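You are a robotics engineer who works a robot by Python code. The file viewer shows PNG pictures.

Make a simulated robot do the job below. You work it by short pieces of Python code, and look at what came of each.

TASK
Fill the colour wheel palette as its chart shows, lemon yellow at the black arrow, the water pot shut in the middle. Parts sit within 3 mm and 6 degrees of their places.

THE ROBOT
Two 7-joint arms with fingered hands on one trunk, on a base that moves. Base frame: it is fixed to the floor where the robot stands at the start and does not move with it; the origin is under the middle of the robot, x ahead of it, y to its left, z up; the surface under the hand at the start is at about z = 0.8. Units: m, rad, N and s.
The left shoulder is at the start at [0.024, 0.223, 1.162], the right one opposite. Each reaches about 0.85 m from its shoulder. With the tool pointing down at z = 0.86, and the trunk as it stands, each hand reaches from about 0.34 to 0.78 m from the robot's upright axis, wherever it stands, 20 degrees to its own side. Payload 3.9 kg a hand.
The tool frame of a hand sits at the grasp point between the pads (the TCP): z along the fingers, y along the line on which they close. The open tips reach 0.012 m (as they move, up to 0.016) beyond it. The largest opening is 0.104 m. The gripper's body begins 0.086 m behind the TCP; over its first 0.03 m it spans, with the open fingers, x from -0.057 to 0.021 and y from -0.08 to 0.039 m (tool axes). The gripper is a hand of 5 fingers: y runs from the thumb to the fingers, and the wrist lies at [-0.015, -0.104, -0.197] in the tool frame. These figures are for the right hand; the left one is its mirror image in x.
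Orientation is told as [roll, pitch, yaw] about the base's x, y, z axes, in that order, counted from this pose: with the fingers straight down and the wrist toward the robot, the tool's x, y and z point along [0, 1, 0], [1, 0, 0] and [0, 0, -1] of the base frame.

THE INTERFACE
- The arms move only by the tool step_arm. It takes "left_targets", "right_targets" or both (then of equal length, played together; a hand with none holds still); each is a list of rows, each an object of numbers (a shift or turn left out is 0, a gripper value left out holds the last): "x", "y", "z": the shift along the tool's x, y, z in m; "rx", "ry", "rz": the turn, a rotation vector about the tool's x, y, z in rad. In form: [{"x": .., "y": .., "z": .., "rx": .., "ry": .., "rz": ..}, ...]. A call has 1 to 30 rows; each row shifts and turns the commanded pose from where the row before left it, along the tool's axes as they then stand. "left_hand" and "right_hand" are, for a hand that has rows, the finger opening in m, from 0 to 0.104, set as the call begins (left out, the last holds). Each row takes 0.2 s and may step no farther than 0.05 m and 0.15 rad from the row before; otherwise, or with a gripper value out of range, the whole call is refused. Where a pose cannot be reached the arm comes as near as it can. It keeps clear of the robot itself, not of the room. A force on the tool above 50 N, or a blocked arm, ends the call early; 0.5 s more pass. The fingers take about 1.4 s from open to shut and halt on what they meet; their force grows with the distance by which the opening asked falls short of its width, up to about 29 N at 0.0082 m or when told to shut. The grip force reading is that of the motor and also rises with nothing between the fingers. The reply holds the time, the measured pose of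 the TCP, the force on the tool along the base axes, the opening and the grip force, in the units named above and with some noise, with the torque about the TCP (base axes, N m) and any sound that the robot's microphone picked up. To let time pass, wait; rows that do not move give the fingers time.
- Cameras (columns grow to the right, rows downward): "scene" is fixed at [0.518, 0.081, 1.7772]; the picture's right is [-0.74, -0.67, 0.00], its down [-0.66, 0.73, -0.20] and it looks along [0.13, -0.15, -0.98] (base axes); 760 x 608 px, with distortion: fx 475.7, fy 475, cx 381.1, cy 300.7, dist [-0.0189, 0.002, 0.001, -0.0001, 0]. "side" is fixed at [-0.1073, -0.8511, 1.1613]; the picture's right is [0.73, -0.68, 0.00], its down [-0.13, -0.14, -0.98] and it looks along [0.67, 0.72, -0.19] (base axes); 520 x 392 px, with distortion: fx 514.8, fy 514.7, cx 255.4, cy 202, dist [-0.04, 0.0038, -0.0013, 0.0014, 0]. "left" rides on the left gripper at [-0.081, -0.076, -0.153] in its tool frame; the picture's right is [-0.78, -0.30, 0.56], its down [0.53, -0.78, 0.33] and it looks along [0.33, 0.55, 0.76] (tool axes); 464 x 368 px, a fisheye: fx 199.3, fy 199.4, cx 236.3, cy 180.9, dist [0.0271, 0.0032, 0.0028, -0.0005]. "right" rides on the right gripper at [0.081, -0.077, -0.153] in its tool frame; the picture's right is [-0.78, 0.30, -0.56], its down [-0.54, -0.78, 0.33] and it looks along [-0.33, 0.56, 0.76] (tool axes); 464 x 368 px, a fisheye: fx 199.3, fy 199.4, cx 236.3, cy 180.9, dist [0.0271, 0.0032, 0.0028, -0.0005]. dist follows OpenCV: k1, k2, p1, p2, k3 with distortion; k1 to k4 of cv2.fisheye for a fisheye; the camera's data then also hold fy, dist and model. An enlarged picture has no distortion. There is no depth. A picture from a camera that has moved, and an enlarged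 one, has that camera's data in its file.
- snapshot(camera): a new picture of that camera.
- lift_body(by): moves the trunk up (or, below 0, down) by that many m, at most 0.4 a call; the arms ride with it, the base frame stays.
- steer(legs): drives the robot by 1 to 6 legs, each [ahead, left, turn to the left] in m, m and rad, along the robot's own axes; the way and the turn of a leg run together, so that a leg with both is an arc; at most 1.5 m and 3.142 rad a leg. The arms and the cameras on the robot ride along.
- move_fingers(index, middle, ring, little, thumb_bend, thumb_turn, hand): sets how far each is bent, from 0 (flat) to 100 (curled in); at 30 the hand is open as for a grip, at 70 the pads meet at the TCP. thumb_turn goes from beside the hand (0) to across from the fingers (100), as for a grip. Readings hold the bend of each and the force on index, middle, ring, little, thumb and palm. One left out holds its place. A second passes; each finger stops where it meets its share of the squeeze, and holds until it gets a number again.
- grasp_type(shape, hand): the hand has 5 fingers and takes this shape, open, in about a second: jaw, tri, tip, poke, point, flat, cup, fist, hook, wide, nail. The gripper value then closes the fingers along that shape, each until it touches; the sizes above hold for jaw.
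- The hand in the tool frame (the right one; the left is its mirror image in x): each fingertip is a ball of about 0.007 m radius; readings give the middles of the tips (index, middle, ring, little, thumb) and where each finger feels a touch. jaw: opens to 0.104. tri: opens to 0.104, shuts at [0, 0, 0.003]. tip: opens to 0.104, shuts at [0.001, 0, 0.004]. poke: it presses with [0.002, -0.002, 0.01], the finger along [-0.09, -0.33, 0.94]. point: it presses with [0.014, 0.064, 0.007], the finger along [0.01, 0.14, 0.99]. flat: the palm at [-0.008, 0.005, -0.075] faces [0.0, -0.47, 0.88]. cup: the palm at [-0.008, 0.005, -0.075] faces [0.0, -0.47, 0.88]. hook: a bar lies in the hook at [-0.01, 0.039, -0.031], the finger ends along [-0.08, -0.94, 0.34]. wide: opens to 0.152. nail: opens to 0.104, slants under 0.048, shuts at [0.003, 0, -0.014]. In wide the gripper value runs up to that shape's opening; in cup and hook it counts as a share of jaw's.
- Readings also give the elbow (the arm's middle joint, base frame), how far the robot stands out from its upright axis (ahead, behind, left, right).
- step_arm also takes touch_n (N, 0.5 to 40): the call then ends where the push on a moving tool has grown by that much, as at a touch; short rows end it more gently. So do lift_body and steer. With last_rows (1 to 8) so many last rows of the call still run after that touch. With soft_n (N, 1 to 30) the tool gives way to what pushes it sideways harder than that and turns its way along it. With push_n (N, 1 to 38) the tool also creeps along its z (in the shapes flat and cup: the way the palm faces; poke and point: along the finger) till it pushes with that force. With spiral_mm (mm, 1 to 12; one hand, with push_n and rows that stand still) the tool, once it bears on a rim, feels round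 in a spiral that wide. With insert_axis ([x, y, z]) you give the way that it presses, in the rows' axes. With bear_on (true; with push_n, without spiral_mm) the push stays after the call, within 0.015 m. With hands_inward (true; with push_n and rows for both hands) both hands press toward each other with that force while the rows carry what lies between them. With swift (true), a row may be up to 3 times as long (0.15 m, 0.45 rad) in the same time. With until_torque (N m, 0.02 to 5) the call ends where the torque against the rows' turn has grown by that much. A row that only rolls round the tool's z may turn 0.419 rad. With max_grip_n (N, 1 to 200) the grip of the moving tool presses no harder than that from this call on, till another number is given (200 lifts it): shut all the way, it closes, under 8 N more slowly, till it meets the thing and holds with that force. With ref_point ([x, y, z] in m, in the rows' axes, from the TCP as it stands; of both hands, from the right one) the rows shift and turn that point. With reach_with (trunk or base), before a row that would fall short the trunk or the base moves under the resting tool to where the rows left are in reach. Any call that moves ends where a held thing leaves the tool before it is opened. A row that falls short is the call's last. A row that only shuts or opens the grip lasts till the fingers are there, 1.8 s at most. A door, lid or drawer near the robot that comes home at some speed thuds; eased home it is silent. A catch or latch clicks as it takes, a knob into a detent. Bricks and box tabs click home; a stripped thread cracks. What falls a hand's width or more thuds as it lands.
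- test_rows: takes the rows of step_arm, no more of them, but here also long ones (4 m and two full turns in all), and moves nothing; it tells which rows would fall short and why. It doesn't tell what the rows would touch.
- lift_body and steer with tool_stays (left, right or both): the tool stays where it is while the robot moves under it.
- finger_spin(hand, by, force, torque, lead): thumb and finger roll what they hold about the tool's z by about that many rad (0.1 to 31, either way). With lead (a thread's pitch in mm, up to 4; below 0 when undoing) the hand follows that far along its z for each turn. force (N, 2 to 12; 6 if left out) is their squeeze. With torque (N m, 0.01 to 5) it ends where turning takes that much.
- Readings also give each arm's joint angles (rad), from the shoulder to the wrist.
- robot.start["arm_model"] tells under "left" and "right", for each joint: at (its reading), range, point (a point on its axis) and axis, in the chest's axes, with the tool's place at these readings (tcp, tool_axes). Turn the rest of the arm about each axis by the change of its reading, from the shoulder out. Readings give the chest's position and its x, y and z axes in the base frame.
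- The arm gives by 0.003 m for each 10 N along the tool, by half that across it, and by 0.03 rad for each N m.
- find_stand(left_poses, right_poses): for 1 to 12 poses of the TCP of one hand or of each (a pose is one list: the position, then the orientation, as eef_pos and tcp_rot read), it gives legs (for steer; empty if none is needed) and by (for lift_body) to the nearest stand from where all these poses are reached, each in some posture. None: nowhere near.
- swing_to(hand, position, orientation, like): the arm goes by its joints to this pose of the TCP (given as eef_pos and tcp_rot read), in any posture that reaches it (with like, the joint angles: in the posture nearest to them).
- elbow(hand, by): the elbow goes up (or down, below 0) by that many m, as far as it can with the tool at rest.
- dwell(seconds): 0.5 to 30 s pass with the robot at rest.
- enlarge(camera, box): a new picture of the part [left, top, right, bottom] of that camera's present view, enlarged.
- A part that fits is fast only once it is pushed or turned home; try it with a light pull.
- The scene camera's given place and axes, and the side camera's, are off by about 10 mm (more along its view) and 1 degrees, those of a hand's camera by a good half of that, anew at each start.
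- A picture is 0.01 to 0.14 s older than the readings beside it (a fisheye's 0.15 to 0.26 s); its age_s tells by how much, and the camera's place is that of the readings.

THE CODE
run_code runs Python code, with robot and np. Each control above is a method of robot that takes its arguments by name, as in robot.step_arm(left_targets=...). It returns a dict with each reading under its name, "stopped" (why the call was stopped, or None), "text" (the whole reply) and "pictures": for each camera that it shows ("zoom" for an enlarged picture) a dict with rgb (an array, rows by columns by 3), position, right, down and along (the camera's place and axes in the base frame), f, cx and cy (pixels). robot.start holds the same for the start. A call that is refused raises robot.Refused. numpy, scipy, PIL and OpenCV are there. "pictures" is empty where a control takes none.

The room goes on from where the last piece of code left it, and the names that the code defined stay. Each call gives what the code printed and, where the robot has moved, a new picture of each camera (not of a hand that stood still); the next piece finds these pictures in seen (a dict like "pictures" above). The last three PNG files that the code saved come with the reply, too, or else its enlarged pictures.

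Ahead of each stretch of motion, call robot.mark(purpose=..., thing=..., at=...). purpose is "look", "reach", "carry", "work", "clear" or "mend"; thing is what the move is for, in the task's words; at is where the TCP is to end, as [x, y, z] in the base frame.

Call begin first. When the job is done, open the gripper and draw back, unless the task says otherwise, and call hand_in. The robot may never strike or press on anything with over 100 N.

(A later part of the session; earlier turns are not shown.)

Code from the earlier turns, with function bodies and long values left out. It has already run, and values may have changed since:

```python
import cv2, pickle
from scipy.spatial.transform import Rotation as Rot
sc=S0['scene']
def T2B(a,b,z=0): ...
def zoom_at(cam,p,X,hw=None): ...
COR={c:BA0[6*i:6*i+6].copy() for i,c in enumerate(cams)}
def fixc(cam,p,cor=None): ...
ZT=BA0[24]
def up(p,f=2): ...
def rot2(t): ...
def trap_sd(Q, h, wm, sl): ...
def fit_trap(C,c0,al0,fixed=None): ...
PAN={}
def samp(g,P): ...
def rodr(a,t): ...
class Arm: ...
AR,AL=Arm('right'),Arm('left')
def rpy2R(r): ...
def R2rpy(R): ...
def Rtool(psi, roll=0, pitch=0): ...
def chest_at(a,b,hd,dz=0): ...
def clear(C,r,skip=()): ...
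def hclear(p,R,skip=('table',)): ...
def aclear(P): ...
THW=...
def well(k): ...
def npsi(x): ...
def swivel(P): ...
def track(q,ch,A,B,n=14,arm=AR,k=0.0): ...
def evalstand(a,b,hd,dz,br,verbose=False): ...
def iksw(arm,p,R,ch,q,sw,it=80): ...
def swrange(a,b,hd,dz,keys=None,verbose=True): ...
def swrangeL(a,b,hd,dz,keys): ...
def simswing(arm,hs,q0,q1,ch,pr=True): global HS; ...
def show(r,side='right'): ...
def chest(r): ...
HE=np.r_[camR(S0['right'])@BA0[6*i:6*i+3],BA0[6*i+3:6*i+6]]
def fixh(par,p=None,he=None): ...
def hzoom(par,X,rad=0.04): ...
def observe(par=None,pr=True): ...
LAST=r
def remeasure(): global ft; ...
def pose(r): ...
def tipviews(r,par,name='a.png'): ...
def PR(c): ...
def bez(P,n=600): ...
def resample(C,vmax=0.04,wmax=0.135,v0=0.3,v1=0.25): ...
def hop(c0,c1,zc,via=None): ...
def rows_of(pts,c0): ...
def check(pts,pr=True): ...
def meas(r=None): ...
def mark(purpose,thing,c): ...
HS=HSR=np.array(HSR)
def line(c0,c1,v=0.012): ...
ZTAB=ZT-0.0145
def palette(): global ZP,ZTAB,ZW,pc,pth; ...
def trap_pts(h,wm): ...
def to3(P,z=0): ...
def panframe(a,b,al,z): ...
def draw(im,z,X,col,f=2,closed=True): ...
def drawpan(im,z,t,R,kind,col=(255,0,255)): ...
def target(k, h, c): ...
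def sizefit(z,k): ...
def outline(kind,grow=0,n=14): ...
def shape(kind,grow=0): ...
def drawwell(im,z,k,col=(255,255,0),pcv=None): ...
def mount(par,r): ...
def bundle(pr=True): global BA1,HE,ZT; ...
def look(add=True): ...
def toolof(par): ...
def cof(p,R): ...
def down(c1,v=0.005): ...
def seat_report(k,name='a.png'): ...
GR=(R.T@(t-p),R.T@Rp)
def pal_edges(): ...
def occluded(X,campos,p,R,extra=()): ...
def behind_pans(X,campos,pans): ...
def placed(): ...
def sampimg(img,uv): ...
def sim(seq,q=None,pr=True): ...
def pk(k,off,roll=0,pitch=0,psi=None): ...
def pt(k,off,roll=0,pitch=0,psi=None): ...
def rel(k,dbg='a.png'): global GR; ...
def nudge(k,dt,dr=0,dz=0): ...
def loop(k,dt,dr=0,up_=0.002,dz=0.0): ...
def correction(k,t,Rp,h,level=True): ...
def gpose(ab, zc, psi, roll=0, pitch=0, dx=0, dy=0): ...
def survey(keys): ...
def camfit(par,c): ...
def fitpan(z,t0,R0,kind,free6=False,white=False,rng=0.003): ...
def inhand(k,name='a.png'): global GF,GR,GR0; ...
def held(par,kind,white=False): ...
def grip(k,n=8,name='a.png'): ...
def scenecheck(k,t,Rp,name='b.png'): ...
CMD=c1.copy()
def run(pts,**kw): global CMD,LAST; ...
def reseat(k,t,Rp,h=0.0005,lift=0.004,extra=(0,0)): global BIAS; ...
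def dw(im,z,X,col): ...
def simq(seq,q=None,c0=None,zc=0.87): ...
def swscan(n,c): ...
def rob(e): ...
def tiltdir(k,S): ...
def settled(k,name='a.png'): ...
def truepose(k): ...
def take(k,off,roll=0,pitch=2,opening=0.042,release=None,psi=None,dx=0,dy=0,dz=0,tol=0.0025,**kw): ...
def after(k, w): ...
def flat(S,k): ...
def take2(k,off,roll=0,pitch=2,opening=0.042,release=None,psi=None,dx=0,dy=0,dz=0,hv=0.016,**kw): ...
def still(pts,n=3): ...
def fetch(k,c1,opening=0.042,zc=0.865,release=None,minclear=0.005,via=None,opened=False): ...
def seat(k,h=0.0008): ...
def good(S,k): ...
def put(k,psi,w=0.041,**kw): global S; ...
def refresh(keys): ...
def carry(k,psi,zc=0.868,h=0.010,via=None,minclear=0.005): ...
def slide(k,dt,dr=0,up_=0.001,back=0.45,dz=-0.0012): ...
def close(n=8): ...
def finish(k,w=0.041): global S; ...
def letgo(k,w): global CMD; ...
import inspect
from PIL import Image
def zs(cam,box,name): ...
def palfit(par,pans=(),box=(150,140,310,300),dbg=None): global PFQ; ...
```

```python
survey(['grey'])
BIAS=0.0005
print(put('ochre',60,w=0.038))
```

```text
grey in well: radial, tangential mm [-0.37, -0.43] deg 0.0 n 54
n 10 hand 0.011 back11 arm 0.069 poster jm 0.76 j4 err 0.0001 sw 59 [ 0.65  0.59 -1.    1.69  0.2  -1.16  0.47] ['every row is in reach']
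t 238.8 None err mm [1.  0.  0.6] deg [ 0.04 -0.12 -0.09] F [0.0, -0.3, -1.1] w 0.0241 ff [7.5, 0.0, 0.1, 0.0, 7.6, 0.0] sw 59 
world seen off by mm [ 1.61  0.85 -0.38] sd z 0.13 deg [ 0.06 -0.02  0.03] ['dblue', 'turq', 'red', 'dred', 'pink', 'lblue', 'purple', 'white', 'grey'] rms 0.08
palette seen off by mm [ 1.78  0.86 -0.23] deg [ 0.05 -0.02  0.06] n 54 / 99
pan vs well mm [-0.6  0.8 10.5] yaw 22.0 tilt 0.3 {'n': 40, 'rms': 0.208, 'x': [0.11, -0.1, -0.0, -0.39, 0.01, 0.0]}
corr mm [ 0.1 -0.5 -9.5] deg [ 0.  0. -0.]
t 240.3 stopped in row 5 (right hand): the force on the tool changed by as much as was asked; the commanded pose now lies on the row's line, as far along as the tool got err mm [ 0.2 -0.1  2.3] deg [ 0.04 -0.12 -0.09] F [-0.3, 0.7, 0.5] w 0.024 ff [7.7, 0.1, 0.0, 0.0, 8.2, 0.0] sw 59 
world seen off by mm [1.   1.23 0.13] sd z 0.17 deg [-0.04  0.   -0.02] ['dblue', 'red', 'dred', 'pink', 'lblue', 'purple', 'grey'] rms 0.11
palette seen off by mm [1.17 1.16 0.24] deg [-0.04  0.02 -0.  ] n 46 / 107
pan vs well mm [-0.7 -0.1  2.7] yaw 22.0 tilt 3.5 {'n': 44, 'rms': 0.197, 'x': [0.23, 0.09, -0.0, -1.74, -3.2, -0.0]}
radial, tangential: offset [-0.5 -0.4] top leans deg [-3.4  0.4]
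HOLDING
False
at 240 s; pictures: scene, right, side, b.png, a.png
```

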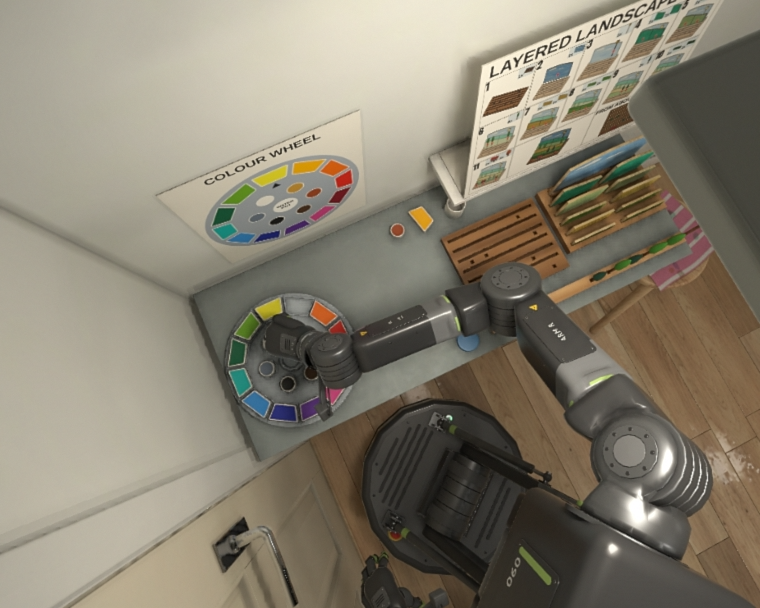

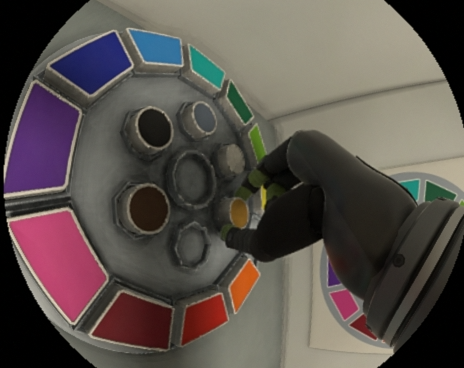

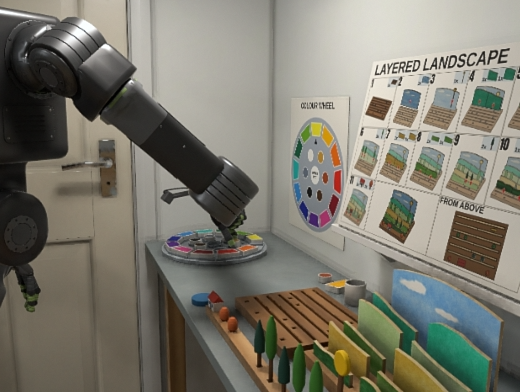

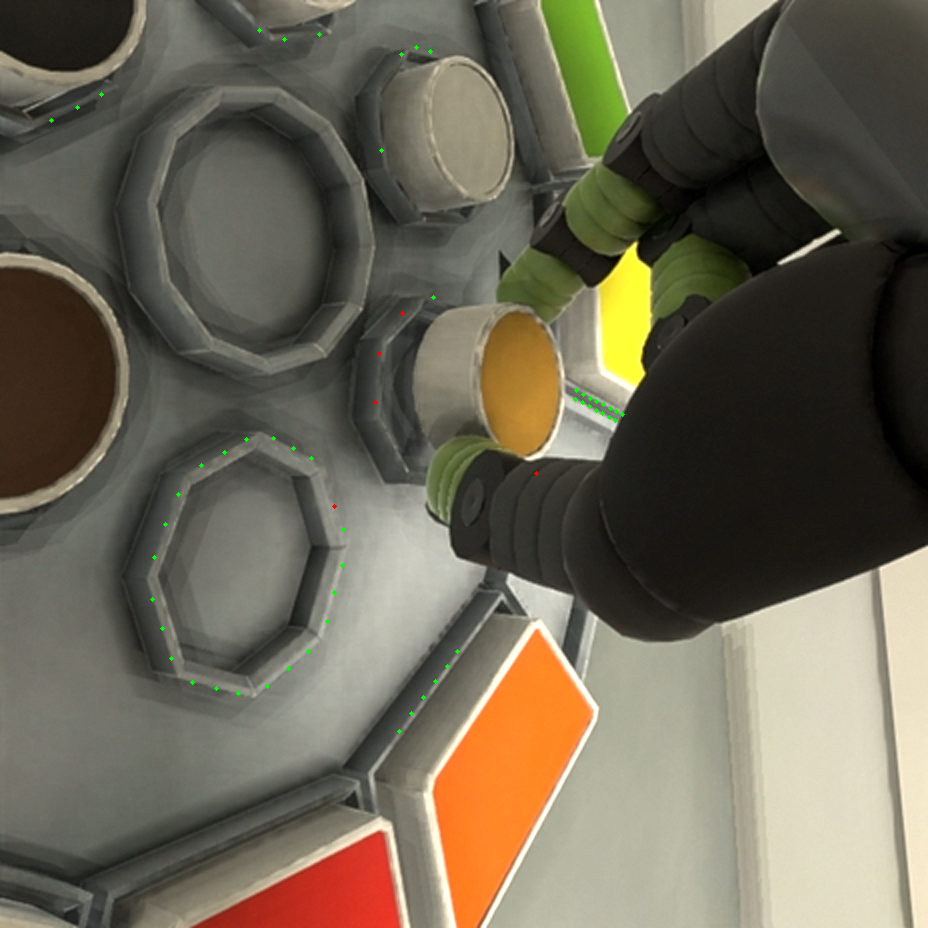

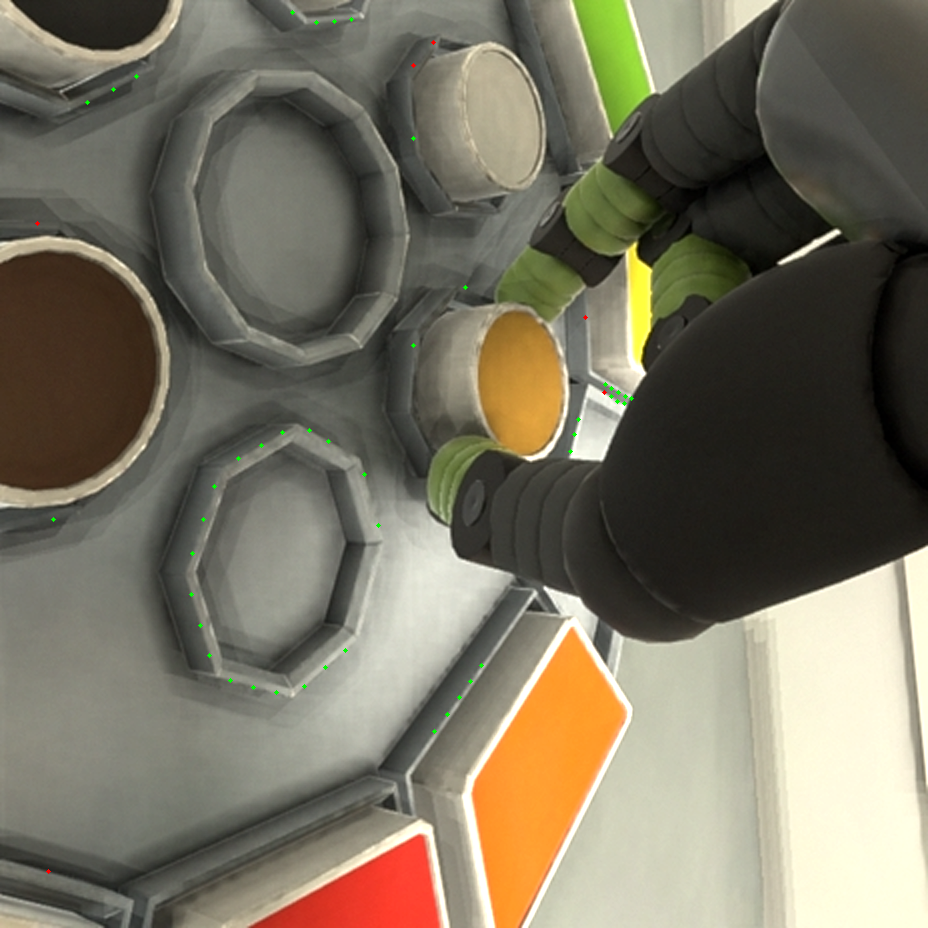

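```python
S=slide('ochre',0.0,-0.0012,up_=0.0004,back=0.5,dz=-0.002)
print(finish('ochre',0.038))
```

```text
t 241.4 None err mm [-0.3  0.1  3.9] deg [-0.07 -0.12 -0.09] F [-0.7, -0.6, 2.2] w 0.0233 ff [8.2, 0.0, 0.1, 0.0, 9.4, 0.1] sw 59 
world seen off by mm [ 0.51  1.83 -0.19] sd z 0.18 deg [-0.08 -0.07 -0.05] ['dblue', 'red', 'dred', 'pink', 'lblue', 'purple', 'grey'] rms 0.15
palette seen off by mm [ 0.77  1.81 -0.07] deg [-0.08 -0.06 -0.04] n 46 / 108
pan vs well mm [-1.2 -0.5  2. ] yaw 22.0 tilt 1.0 {'n': 43, 'rms': 0.17, 'x': [0.2, 0.01, -0.0, -0.9, -0.69, 0.0]}
radial, tangential: offset [-0.8 -1. ] top leans deg [-0.8  0.5]
t 243.0 None err mm [-0.4  0.2  2.2] deg [-0.07 -0.12 -0.09] F [-0.8, 0.7, -0.3] w 0.0364 ff [0.1, 0.0, 0.0, 0.1, 0.0, 0.0] sw 59 
world seen off by mm [1.6  0.5  0.27] sd z 0.15 deg [-0.    0.   -0.11] ['dblue', 'turq', 'red', 'dred', 'pink', 'lblue', 'purple', 'grey'] rms 0.05
palette seen off by mm [1.73 0.47 0.3 ] deg [-0.    0.02 -0.09] n 41 / 106
{'n': 51, 'rms': 0.139, 'x': [-0.3, 0.33, -0.0, -0.41, 0.67, 0.0]}
radial, tangential: offset [-0.3  0.3] top leans deg [0.7 0.4]
flat True
True
at 243 s; pictures: scene, right, side, a.png
```

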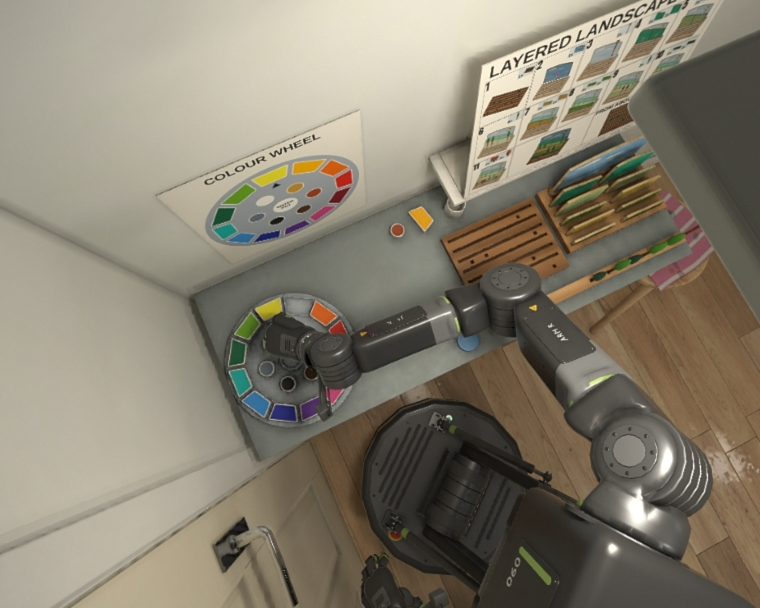

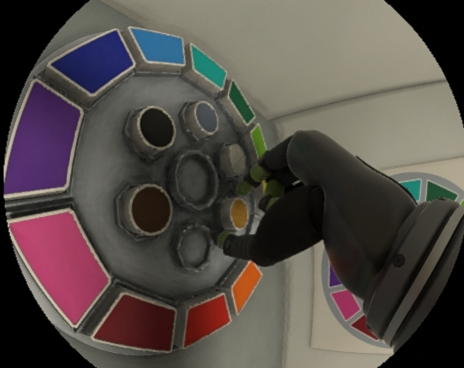

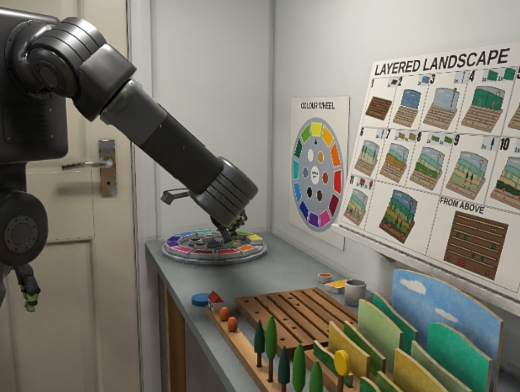

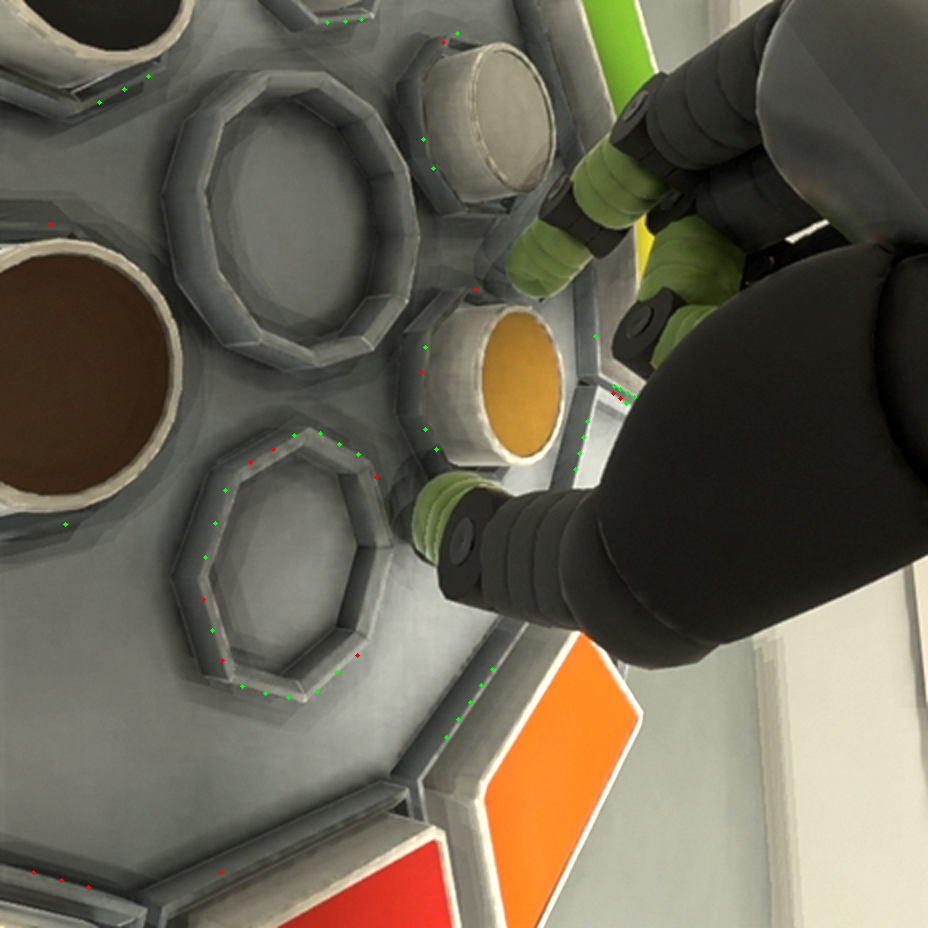

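```python
def truepose(k):
    global ZCAM
    par=look(); p,R=toolof(par); x,sd=camfit(par,T2B(*PAN[k][:2],ZT)); e=cof(p-x[:3],R)-CMD; print('true - commanded mm',np.round(e[:3]*1e3,1),'deg',np.round(e[3:],2))
    ZCAM=(par['position'][2]-x[2],sd[2],CMD[2]); return e,sd
def inhand(k,name='a.png'):
    global GR,GR0,GF
    kind='w' if k in THW else 'r'; par=look(); p,R=toolof(par); t0,R0=panframe(*PAN[k],ZT); x,sd=camfit(par,t0)
    zb=par['position'][2]-ZCAM[0]-(CMD[2]-ZCAM[2]); w1=1/sd[2]**2; w2=1/(ZCAM[1]**2+0.0003**2); print('z now %.2f before %.2f'%(x[2]*1e3,zb*1e3)); x[2]=(x[2]*w1+zb*w2)/(w1+w2)
    t0=t0+x[:3]; R0=Rot.from_rotvec(x[3:]).as_matrix()@R0; z=hzoom(par,t0,0.045)
    t,Rp,info,U=fitpan(z,t0,R0,kind,False,k=='white',rng=0.004)
    t6,R6,info6,U=fitpan(z,t,Rp,kind,2,k=='white',rng=0.002)
    GR=GR0=(R.T@(t-p),R.T@Rp); GF=(R.T@(t6-p),R.T@R6); print('in hand mm',np.round(GR[0]*1e3,1),info,'| tilt fit',info6['x'])
    im=np.clip(up(z)*1.3,0,255).astype(np.uint8); drawpan(im,z,t,Rp,kind); Image.fromarray(cv2.resize(im,None,fx=0.75,fy=0.75,interpolation=cv2.INTER_AREA)).save(name)
print(take('sienna',0,15,2,0.040,psi=20,**after('ochre',0.038)))
```

```text
n 12 hand 0.026 back9 arm 0.070 poster jm 0.64 j4 err 0.0000 sw 85 [ 0.27  1.12 -0.67  1.71  0.34 -1.01  0.95] ['every row is in reach']
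t 246.7 None err mm [ 0.  -0.4 -0.5] deg [-0.09 -0.11 -0.22] F [0.8, -0.2, 0.0] w 0.0364 ff [0.1, 0.1, 0.0, 0.0, 0.0, 0.1] sw 85 
world seen off by mm [ 0.09  1.57 -0.67] sd z 1.24 deg [0. 0. 0.] ['sienna'] rms 0.01
true - commanded mm [-0.3 -1.4 -0.9] deg [-0.   -0.18 -0.28]
t 248.1 None err mm [ 0.1 -0.6 -0.4] deg [-0.17 -0.11 -0.16] F [0.1, -0.7, -0.4] w 0.0261 ff [7.4, 0.0, 0.0, 0.0, 7.3, 0.1] sw 85 
touch [-0.0004, 0.0128, 0.0043] [-0.0006, -0.0172, 0.0027] meanF [0.1, -0.03, 0.05]
world seen off by mm [0. 0. 0.] sd z 1.50 deg [0. 0. 0.] [] rms 0.00
z now 0.00 before -0.67
in hand mm [-0.8 -1.7 -0.5] {'n': 32, 'rms': 0.302, 'x': [-1.02, 0.74, -0.0, 0.0, 0.0, 0.0]} | tilt fit [-0.63, 0.02, -0.0, 0.34, 3.07, -0.0]
True
at 248 s; pictures: scene, right, side, a.png
```

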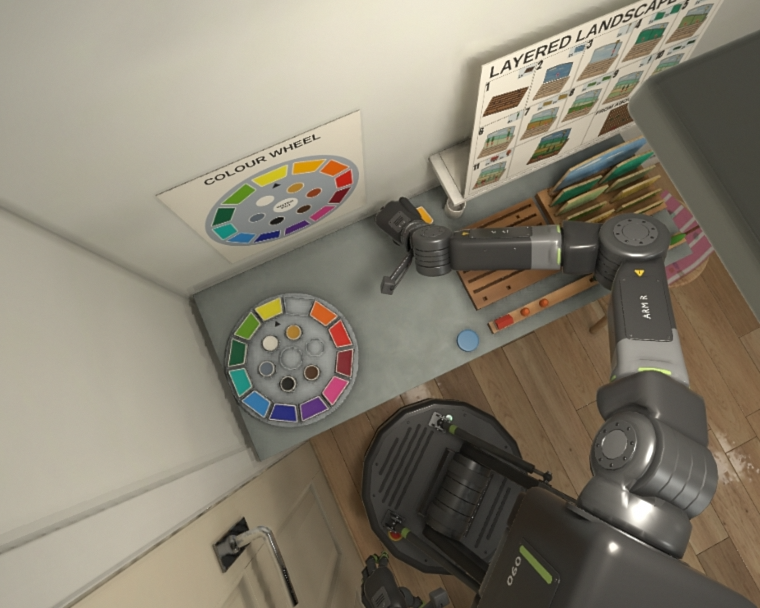

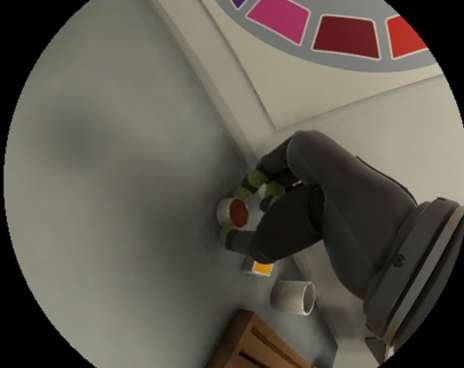

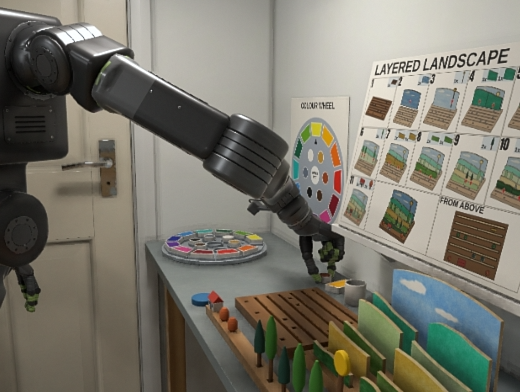

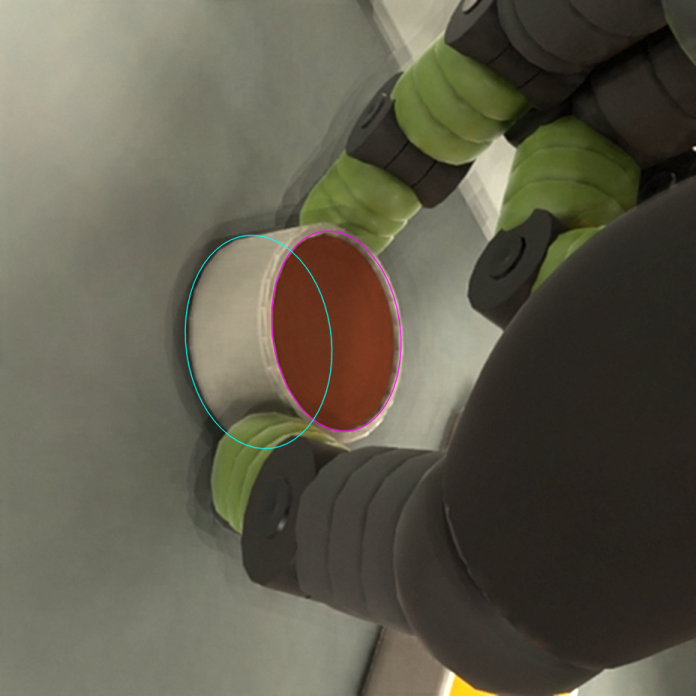

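```python
survey(['ochre'])
```

```text
ochre in well: radial, tangential mm [-0.07, 0.38] deg 0.0 n 56
at 248 s; pictures: 902_zoom.png
```

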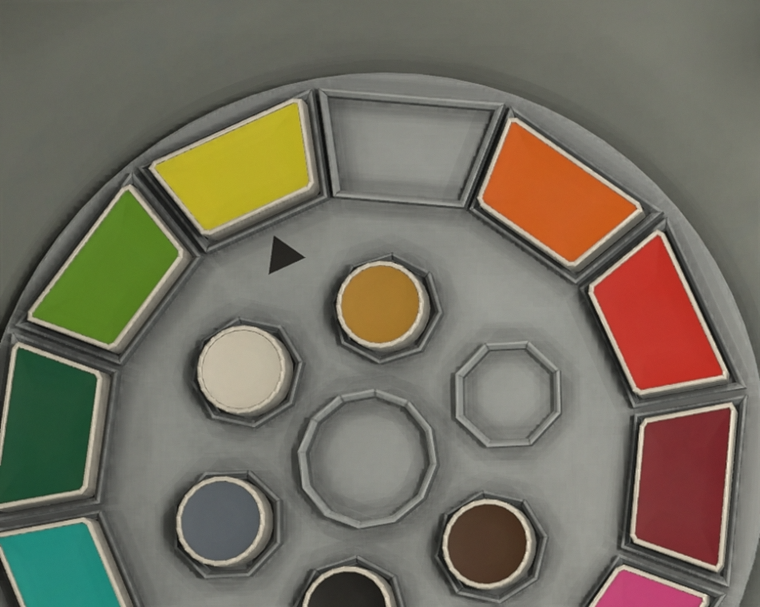

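```python
ANG=np.linspace(0,2*np.pi,72,endpoint=False)
def circ(a,b,r,z): return T2B(a,b,z)+r*np.c_[np.cos(ANG),np.sin(ANG),0*ANG]
def showcyl(z,a,b,r,z0,z1,name,ri=None,gain=1.3,f=2):
    im=np.clip(up(z,f)*gain,0,255).astype(np.uint8); draw(im,z,circ(a,b,r,z1),(255,0,255),f); draw(im,z,circ(a,b,r,z0),(0,255,255),f)
    if ri: draw(im,z,circ(a,b,ri,z1),(255,255,0),f)
    if name: Image.fromarray(im).save(name)
    return im
POT=np.array([0.730,-0.027]); RP=0.0197; HP=0.0413
par=look(); X=T2B(*POT,0.82)
zh=hzoom(par,X,0.04)
zsn=fixc('scene',zoom_at('scene',fixc('scene',sc),X))
sd_=robot.snapshot(camera='side')['pictures']['side']; zsi=fixc('side',zoom_at('side',fixc('side',sd_),X))
for z,n in[(zh,'a.png'),(zsn,'b.png'),(zsi,'c.png')]: showcyl(z,*POT,RP,ZTAB,ZTAB+HP,n)
print(COR,HE)
```

```text
{'scene': array([ 0.0041,  0.0129,  0.0051,  0.0059, -0.0087, -0.0009]), 'left': array([-0.0037, -0.0043,  0.0026, -0.0055, -0.0123, -0.0033]), 'right': array([ 0.002 , -0.0003, -0.0105,  0.004 , -0.0061, -0.002 ]), 'side': array([-0.0031,  0.0009,  0.0021, -0.0134, -0.0034,  0.0051])} [-0.0031  0.006   0.0093  0.009  -0.0079 -0.0061]
at 248 s; pictures: a.png, b.png, c.png
```

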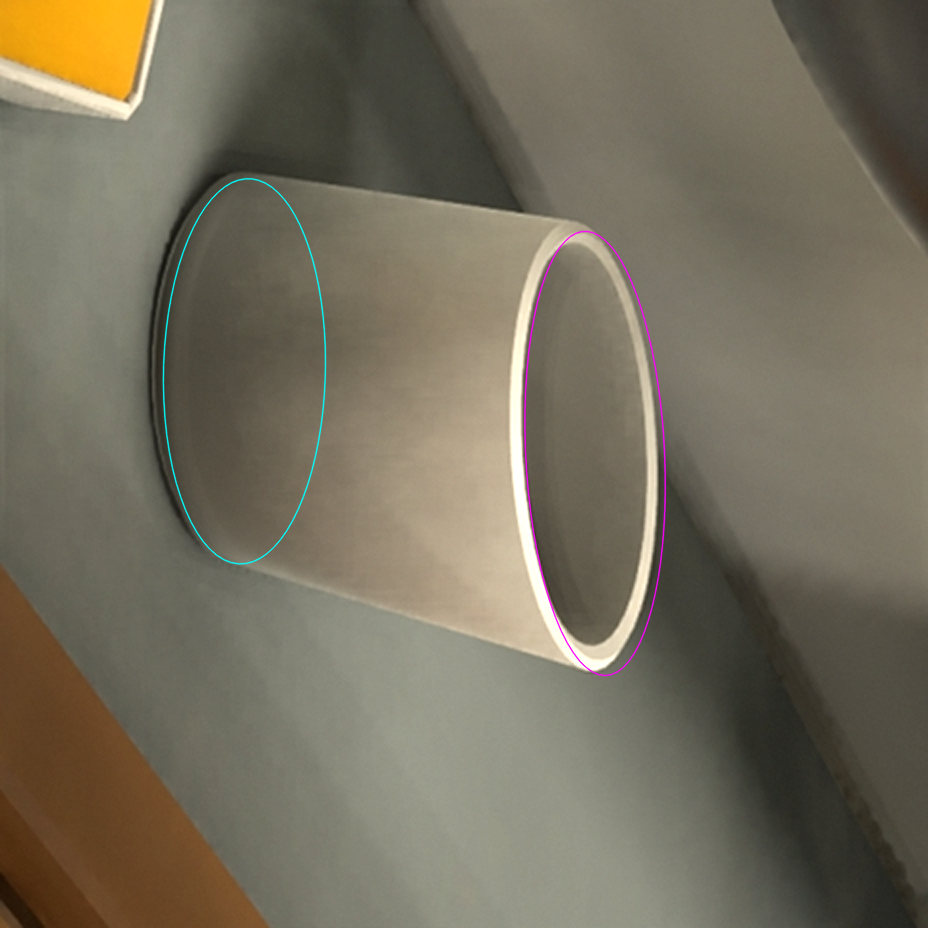

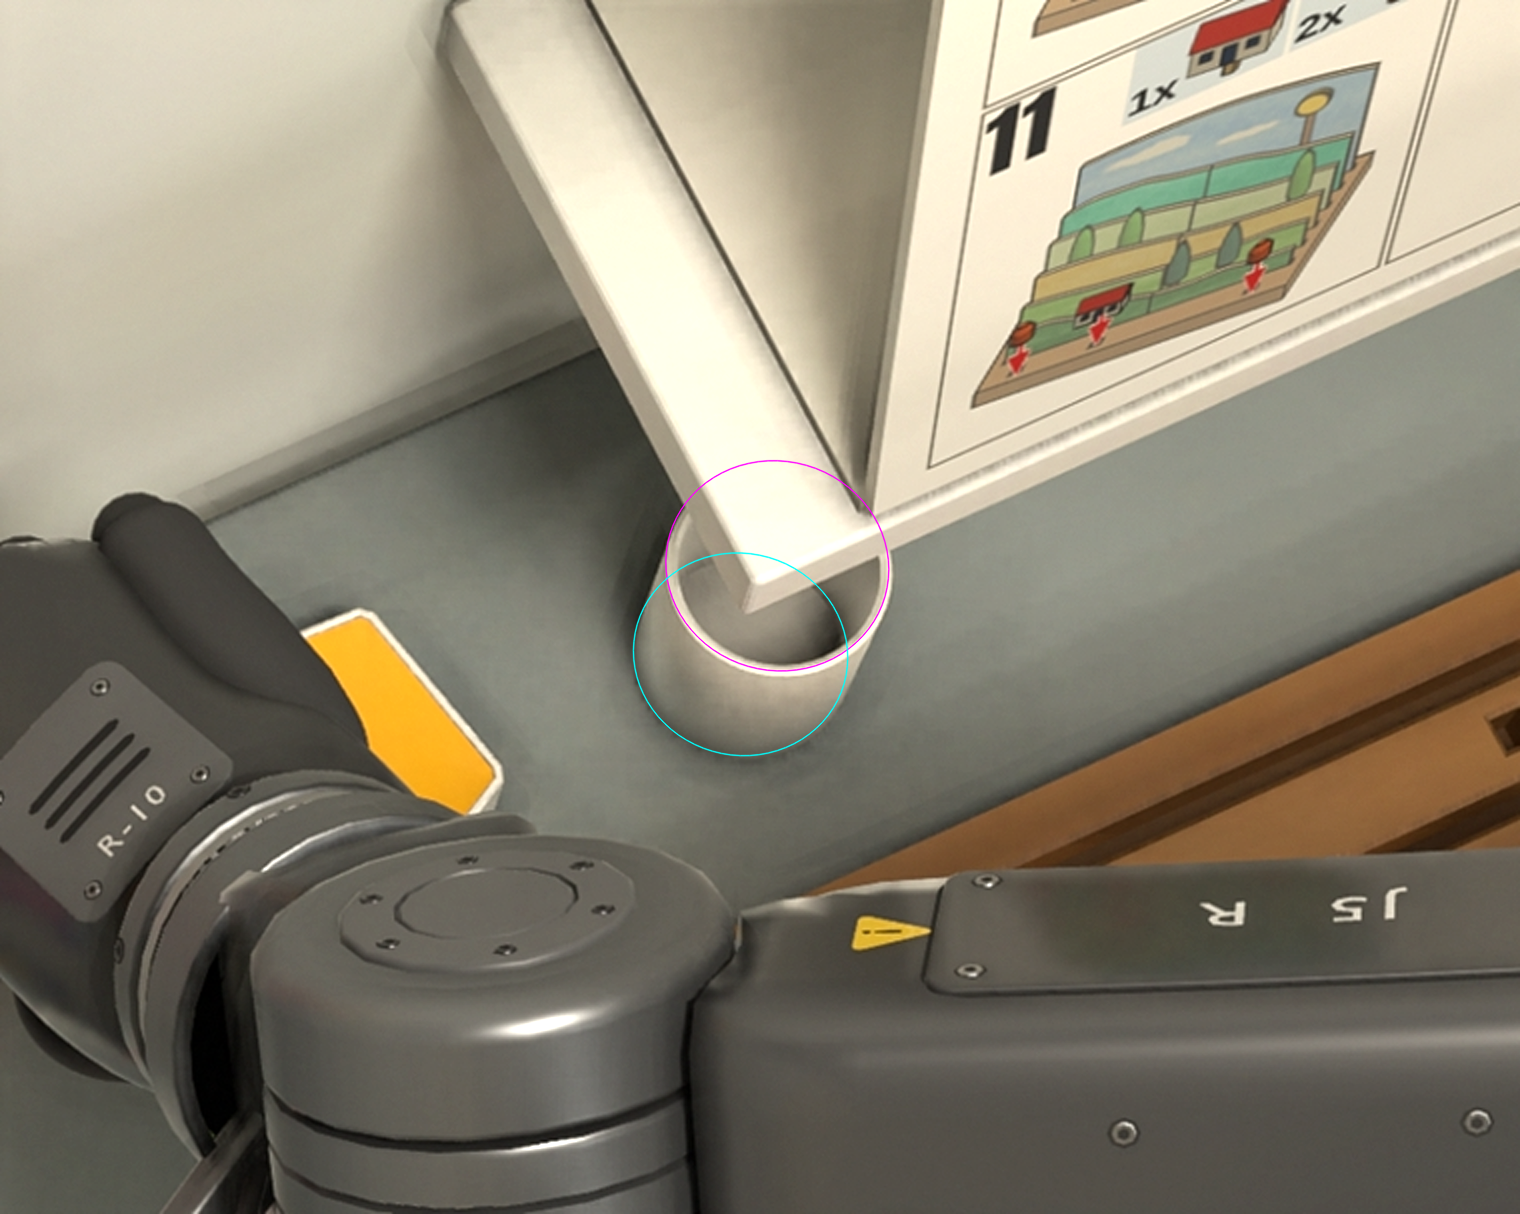

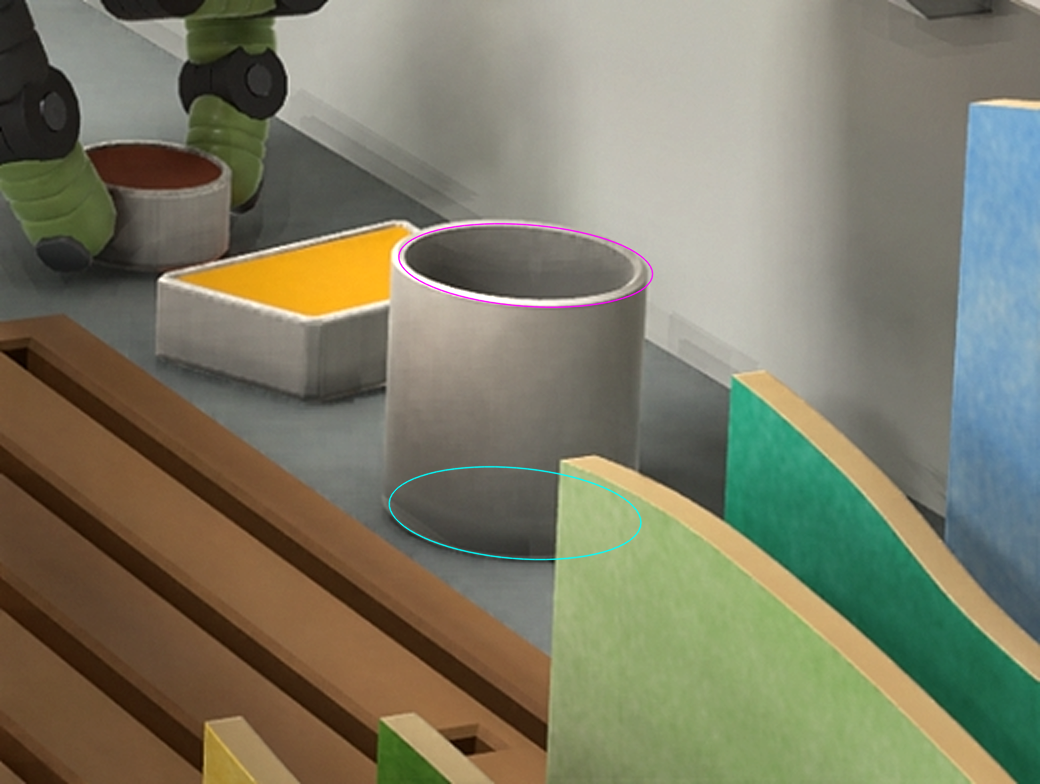

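```python
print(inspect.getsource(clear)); 
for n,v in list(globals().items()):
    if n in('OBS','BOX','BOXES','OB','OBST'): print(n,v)
np.set_printoptions(linewidth=200); print(HS)
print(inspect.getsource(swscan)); print(AR.lo,AR.hi); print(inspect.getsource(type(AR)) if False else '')
print(LAST['text'])
```

```text
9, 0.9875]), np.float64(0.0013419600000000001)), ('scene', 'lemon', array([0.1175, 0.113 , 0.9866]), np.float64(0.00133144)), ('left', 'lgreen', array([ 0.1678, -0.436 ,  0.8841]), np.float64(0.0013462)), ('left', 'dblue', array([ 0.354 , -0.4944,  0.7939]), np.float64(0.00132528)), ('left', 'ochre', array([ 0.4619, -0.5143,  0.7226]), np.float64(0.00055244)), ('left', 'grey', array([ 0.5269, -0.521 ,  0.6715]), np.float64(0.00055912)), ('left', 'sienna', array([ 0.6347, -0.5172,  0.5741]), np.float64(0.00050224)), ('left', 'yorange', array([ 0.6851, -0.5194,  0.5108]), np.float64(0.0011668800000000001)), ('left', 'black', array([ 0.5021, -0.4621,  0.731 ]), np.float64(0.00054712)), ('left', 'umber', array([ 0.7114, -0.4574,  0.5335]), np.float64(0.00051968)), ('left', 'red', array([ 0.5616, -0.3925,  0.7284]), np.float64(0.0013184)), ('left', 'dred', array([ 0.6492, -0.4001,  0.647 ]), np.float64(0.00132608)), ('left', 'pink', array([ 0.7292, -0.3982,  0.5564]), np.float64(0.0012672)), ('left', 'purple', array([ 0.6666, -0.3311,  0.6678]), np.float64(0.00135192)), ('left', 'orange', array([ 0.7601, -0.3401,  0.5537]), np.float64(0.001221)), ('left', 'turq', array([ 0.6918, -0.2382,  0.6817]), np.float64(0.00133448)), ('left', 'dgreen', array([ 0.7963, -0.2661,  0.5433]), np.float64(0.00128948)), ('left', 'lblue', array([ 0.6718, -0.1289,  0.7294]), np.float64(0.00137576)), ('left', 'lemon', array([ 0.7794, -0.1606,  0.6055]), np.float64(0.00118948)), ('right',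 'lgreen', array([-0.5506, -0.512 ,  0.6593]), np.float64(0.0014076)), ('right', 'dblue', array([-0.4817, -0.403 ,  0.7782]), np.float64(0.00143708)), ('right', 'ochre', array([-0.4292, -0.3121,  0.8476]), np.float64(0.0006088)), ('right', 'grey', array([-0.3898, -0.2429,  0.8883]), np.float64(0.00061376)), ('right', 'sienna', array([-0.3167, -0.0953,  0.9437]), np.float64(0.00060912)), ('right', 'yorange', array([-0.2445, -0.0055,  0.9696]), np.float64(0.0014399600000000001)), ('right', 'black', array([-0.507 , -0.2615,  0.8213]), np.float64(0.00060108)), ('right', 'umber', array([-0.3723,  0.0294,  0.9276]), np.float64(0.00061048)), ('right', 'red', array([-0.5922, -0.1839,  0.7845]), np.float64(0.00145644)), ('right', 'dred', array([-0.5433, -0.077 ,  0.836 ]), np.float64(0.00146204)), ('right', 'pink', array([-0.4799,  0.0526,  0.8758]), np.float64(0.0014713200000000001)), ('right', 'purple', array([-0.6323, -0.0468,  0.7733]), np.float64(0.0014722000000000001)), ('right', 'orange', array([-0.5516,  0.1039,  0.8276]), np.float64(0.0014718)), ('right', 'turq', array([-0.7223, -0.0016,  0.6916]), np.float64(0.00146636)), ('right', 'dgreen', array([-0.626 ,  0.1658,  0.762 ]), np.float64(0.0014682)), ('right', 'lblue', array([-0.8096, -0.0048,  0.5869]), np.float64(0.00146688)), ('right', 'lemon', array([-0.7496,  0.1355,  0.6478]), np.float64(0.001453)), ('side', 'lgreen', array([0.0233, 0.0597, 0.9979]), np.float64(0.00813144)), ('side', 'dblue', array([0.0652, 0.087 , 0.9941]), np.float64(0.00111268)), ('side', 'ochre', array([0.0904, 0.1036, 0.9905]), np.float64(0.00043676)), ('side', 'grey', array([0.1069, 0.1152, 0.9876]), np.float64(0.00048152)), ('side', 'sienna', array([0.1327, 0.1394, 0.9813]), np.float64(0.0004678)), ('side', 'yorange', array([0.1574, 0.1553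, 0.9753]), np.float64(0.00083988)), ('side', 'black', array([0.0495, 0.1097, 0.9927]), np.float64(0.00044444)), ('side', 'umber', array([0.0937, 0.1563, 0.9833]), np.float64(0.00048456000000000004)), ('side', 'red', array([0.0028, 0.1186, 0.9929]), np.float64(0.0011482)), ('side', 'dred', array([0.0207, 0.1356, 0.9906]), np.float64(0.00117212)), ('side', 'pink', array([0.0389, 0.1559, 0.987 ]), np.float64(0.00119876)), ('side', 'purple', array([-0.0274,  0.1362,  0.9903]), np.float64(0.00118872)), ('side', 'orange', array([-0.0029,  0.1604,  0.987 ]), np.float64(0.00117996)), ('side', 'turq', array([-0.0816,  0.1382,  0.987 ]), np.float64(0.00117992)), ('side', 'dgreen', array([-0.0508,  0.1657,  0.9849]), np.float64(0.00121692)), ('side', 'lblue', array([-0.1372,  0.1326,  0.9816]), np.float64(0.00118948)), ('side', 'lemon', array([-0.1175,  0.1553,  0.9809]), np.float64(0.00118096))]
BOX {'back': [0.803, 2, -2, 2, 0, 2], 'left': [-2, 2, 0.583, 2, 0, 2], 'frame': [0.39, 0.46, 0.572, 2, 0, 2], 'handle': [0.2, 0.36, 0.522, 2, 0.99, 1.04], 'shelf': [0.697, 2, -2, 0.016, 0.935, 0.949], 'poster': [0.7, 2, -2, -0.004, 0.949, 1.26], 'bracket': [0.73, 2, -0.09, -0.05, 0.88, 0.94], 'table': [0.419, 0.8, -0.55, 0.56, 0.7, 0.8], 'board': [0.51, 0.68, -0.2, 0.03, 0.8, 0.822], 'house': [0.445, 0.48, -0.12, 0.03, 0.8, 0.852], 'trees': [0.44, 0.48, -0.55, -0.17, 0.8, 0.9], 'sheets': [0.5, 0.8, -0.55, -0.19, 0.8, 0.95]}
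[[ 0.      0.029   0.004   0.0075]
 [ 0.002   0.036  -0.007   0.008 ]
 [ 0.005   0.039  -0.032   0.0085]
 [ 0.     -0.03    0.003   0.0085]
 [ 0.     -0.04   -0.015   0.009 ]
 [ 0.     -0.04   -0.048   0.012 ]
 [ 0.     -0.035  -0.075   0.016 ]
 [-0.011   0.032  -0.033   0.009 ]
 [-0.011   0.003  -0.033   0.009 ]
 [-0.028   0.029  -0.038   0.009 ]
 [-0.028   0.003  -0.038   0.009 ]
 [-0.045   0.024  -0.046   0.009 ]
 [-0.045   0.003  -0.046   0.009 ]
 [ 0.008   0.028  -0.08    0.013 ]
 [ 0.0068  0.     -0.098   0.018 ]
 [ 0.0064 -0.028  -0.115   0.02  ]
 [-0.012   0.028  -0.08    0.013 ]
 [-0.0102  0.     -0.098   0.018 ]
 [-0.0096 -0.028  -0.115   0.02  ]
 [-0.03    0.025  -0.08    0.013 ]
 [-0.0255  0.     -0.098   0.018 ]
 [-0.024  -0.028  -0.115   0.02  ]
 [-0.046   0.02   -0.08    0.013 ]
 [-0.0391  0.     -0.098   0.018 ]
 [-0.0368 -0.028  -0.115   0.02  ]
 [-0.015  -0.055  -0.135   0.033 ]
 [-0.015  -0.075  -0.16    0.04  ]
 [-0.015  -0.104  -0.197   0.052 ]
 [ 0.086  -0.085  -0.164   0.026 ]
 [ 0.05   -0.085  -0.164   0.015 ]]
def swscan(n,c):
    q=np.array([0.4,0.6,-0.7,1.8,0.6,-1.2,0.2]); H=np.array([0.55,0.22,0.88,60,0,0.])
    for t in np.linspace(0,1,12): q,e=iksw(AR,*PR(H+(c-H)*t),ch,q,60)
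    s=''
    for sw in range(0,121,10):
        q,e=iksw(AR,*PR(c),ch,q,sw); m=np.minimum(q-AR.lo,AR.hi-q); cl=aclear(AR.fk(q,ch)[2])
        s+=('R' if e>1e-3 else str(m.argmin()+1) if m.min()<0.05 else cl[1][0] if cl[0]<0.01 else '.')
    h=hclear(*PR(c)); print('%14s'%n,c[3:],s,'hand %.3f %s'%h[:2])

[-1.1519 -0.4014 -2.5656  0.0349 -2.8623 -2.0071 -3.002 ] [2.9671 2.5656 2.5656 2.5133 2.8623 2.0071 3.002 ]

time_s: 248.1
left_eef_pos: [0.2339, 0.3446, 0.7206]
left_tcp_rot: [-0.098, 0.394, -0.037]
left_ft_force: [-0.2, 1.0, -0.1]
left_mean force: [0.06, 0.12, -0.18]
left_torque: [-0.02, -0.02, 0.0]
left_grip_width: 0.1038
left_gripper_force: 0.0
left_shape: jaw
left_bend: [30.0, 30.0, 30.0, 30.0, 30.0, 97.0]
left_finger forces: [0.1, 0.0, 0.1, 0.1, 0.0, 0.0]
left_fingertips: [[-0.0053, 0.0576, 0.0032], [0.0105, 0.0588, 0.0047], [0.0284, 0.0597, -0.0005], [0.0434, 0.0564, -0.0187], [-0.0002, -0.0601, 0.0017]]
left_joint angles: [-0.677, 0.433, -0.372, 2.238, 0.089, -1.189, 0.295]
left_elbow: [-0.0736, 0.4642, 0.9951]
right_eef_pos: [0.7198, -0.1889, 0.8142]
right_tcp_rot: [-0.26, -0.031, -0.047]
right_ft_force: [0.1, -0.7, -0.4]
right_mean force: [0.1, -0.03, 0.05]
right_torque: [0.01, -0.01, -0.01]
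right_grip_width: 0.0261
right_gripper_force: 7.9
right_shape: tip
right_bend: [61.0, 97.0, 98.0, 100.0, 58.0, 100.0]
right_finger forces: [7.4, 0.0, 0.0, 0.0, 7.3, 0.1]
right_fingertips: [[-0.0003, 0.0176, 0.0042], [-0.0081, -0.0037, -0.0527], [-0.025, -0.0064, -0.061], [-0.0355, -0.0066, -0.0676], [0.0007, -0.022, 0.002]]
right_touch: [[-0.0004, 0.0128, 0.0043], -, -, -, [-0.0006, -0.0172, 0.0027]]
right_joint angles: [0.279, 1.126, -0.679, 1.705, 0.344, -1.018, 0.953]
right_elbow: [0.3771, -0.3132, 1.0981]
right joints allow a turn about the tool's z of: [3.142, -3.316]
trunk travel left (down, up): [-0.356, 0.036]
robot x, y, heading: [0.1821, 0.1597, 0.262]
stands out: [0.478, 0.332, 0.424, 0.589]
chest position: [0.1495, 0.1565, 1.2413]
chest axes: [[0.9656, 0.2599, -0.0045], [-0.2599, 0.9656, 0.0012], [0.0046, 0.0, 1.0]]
at 248 s; pictures: none, as the robot has not moved
```

```python
BIAS=0.0002
print(put('sienna',60,w=0.038))
```

```text
n 12 hand 0.026 back9 arm 0.070 poster jm 0.55 j4 err 0.0000 sw 60 [ 0.55  0.69 -0.95  1.86  0.27 -1.16  0.53] ['every row is in reach']
t 252.1 None err mm [ 0.6 -0.7  0.3] deg [ 0.02 -0.06  0.19] F [0.0, -0.2, -0.1] w 0.0261 ff [7.3, 0.0, 0.0, 0.1, 7.3, 0.0] sw 60 
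world seen off by mm [ 1.37  0.98 -0.14] sd z 0.24 deg [-0.07 -0.03 -0.04] ['dblue', 'dred', 'pink', 'lblue', 'purple', 'grey'] rms 0.16
palette seen off by mm [1.53 0.81 0.03] deg [-0.07 -0.03 -0.04] n 30 / 72
pan vs well mm [ 0.4  0.1 10.5] yaw 130.1 tilt 2.7 {'n': 49, 'rms': 0.151, 'x': [0.5, -0.16, -0.0, 0.28, -2.29, 0.0]}
corr mm [-0.6  0.  -9.5] deg [ 0. -0. -0.]
t 253.4 None err mm [-1.   0.8  1.2] deg [-0.02  0.06  0.31] F [-0.3, 0.1, 1.3] w 0.0261 ff [8.1, 0.0, 0.0, 0.1, 7.9, 0.0] sw 60 
world seen off by mm [ 0.83  1.13 -0.8 ] sd z 0.23 deg [-0.01 -0.08  0.05] ['dred', 'pink', 'lblue', 'purple', 'grey'] rms 0.17
palette seen off by mm [ 0.93  1.07 -0.74] deg [-0.   -0.08  0.06] n 33 / 68
pan vs well mm [-0.1  0.6  1.5] yaw 130.1 tilt 2.5 {'n': 52, 'rms': 0.146, 'x': [0.49, -0.23, -0.0, 0.12, -2.13, 0.0]}
radial, tangential: offset [-0.6 -0.1] top leans deg [ 1.7 -1.8]
t 255.0 None err mm [0.2 0.5 0.7] deg [ 0.09 -0.06  0.13] F [0.3, -0.2, -0.1] w 0.0379 ff [0.0, 0.0, 0.1, 0.1, 0.0, 0.1] sw 60 
world seen off by mm [ 1.09  1.17 -0.65] sd z 0.23 deg [ 0.01 -0.09  0.07] ['dred', 'pink', 'lblue', 'purple', 'grey'] rms 0.14
palette seen off by mm [ 1.16  1.14 -0.62] deg [ 0.01 -0.09  0.07] n 30 / 71
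{'n': 55, 'rms': 0.129, 'x': [0.08, -0.55, -0.0, -0.84, -0.12, 0.0]}
radial, tangential: offset [ 0.1 -0.6] top leans deg [-0.2  0.9]
flat True
True
at 255 s; pictures: scene, right, side, b.png, a.png
```

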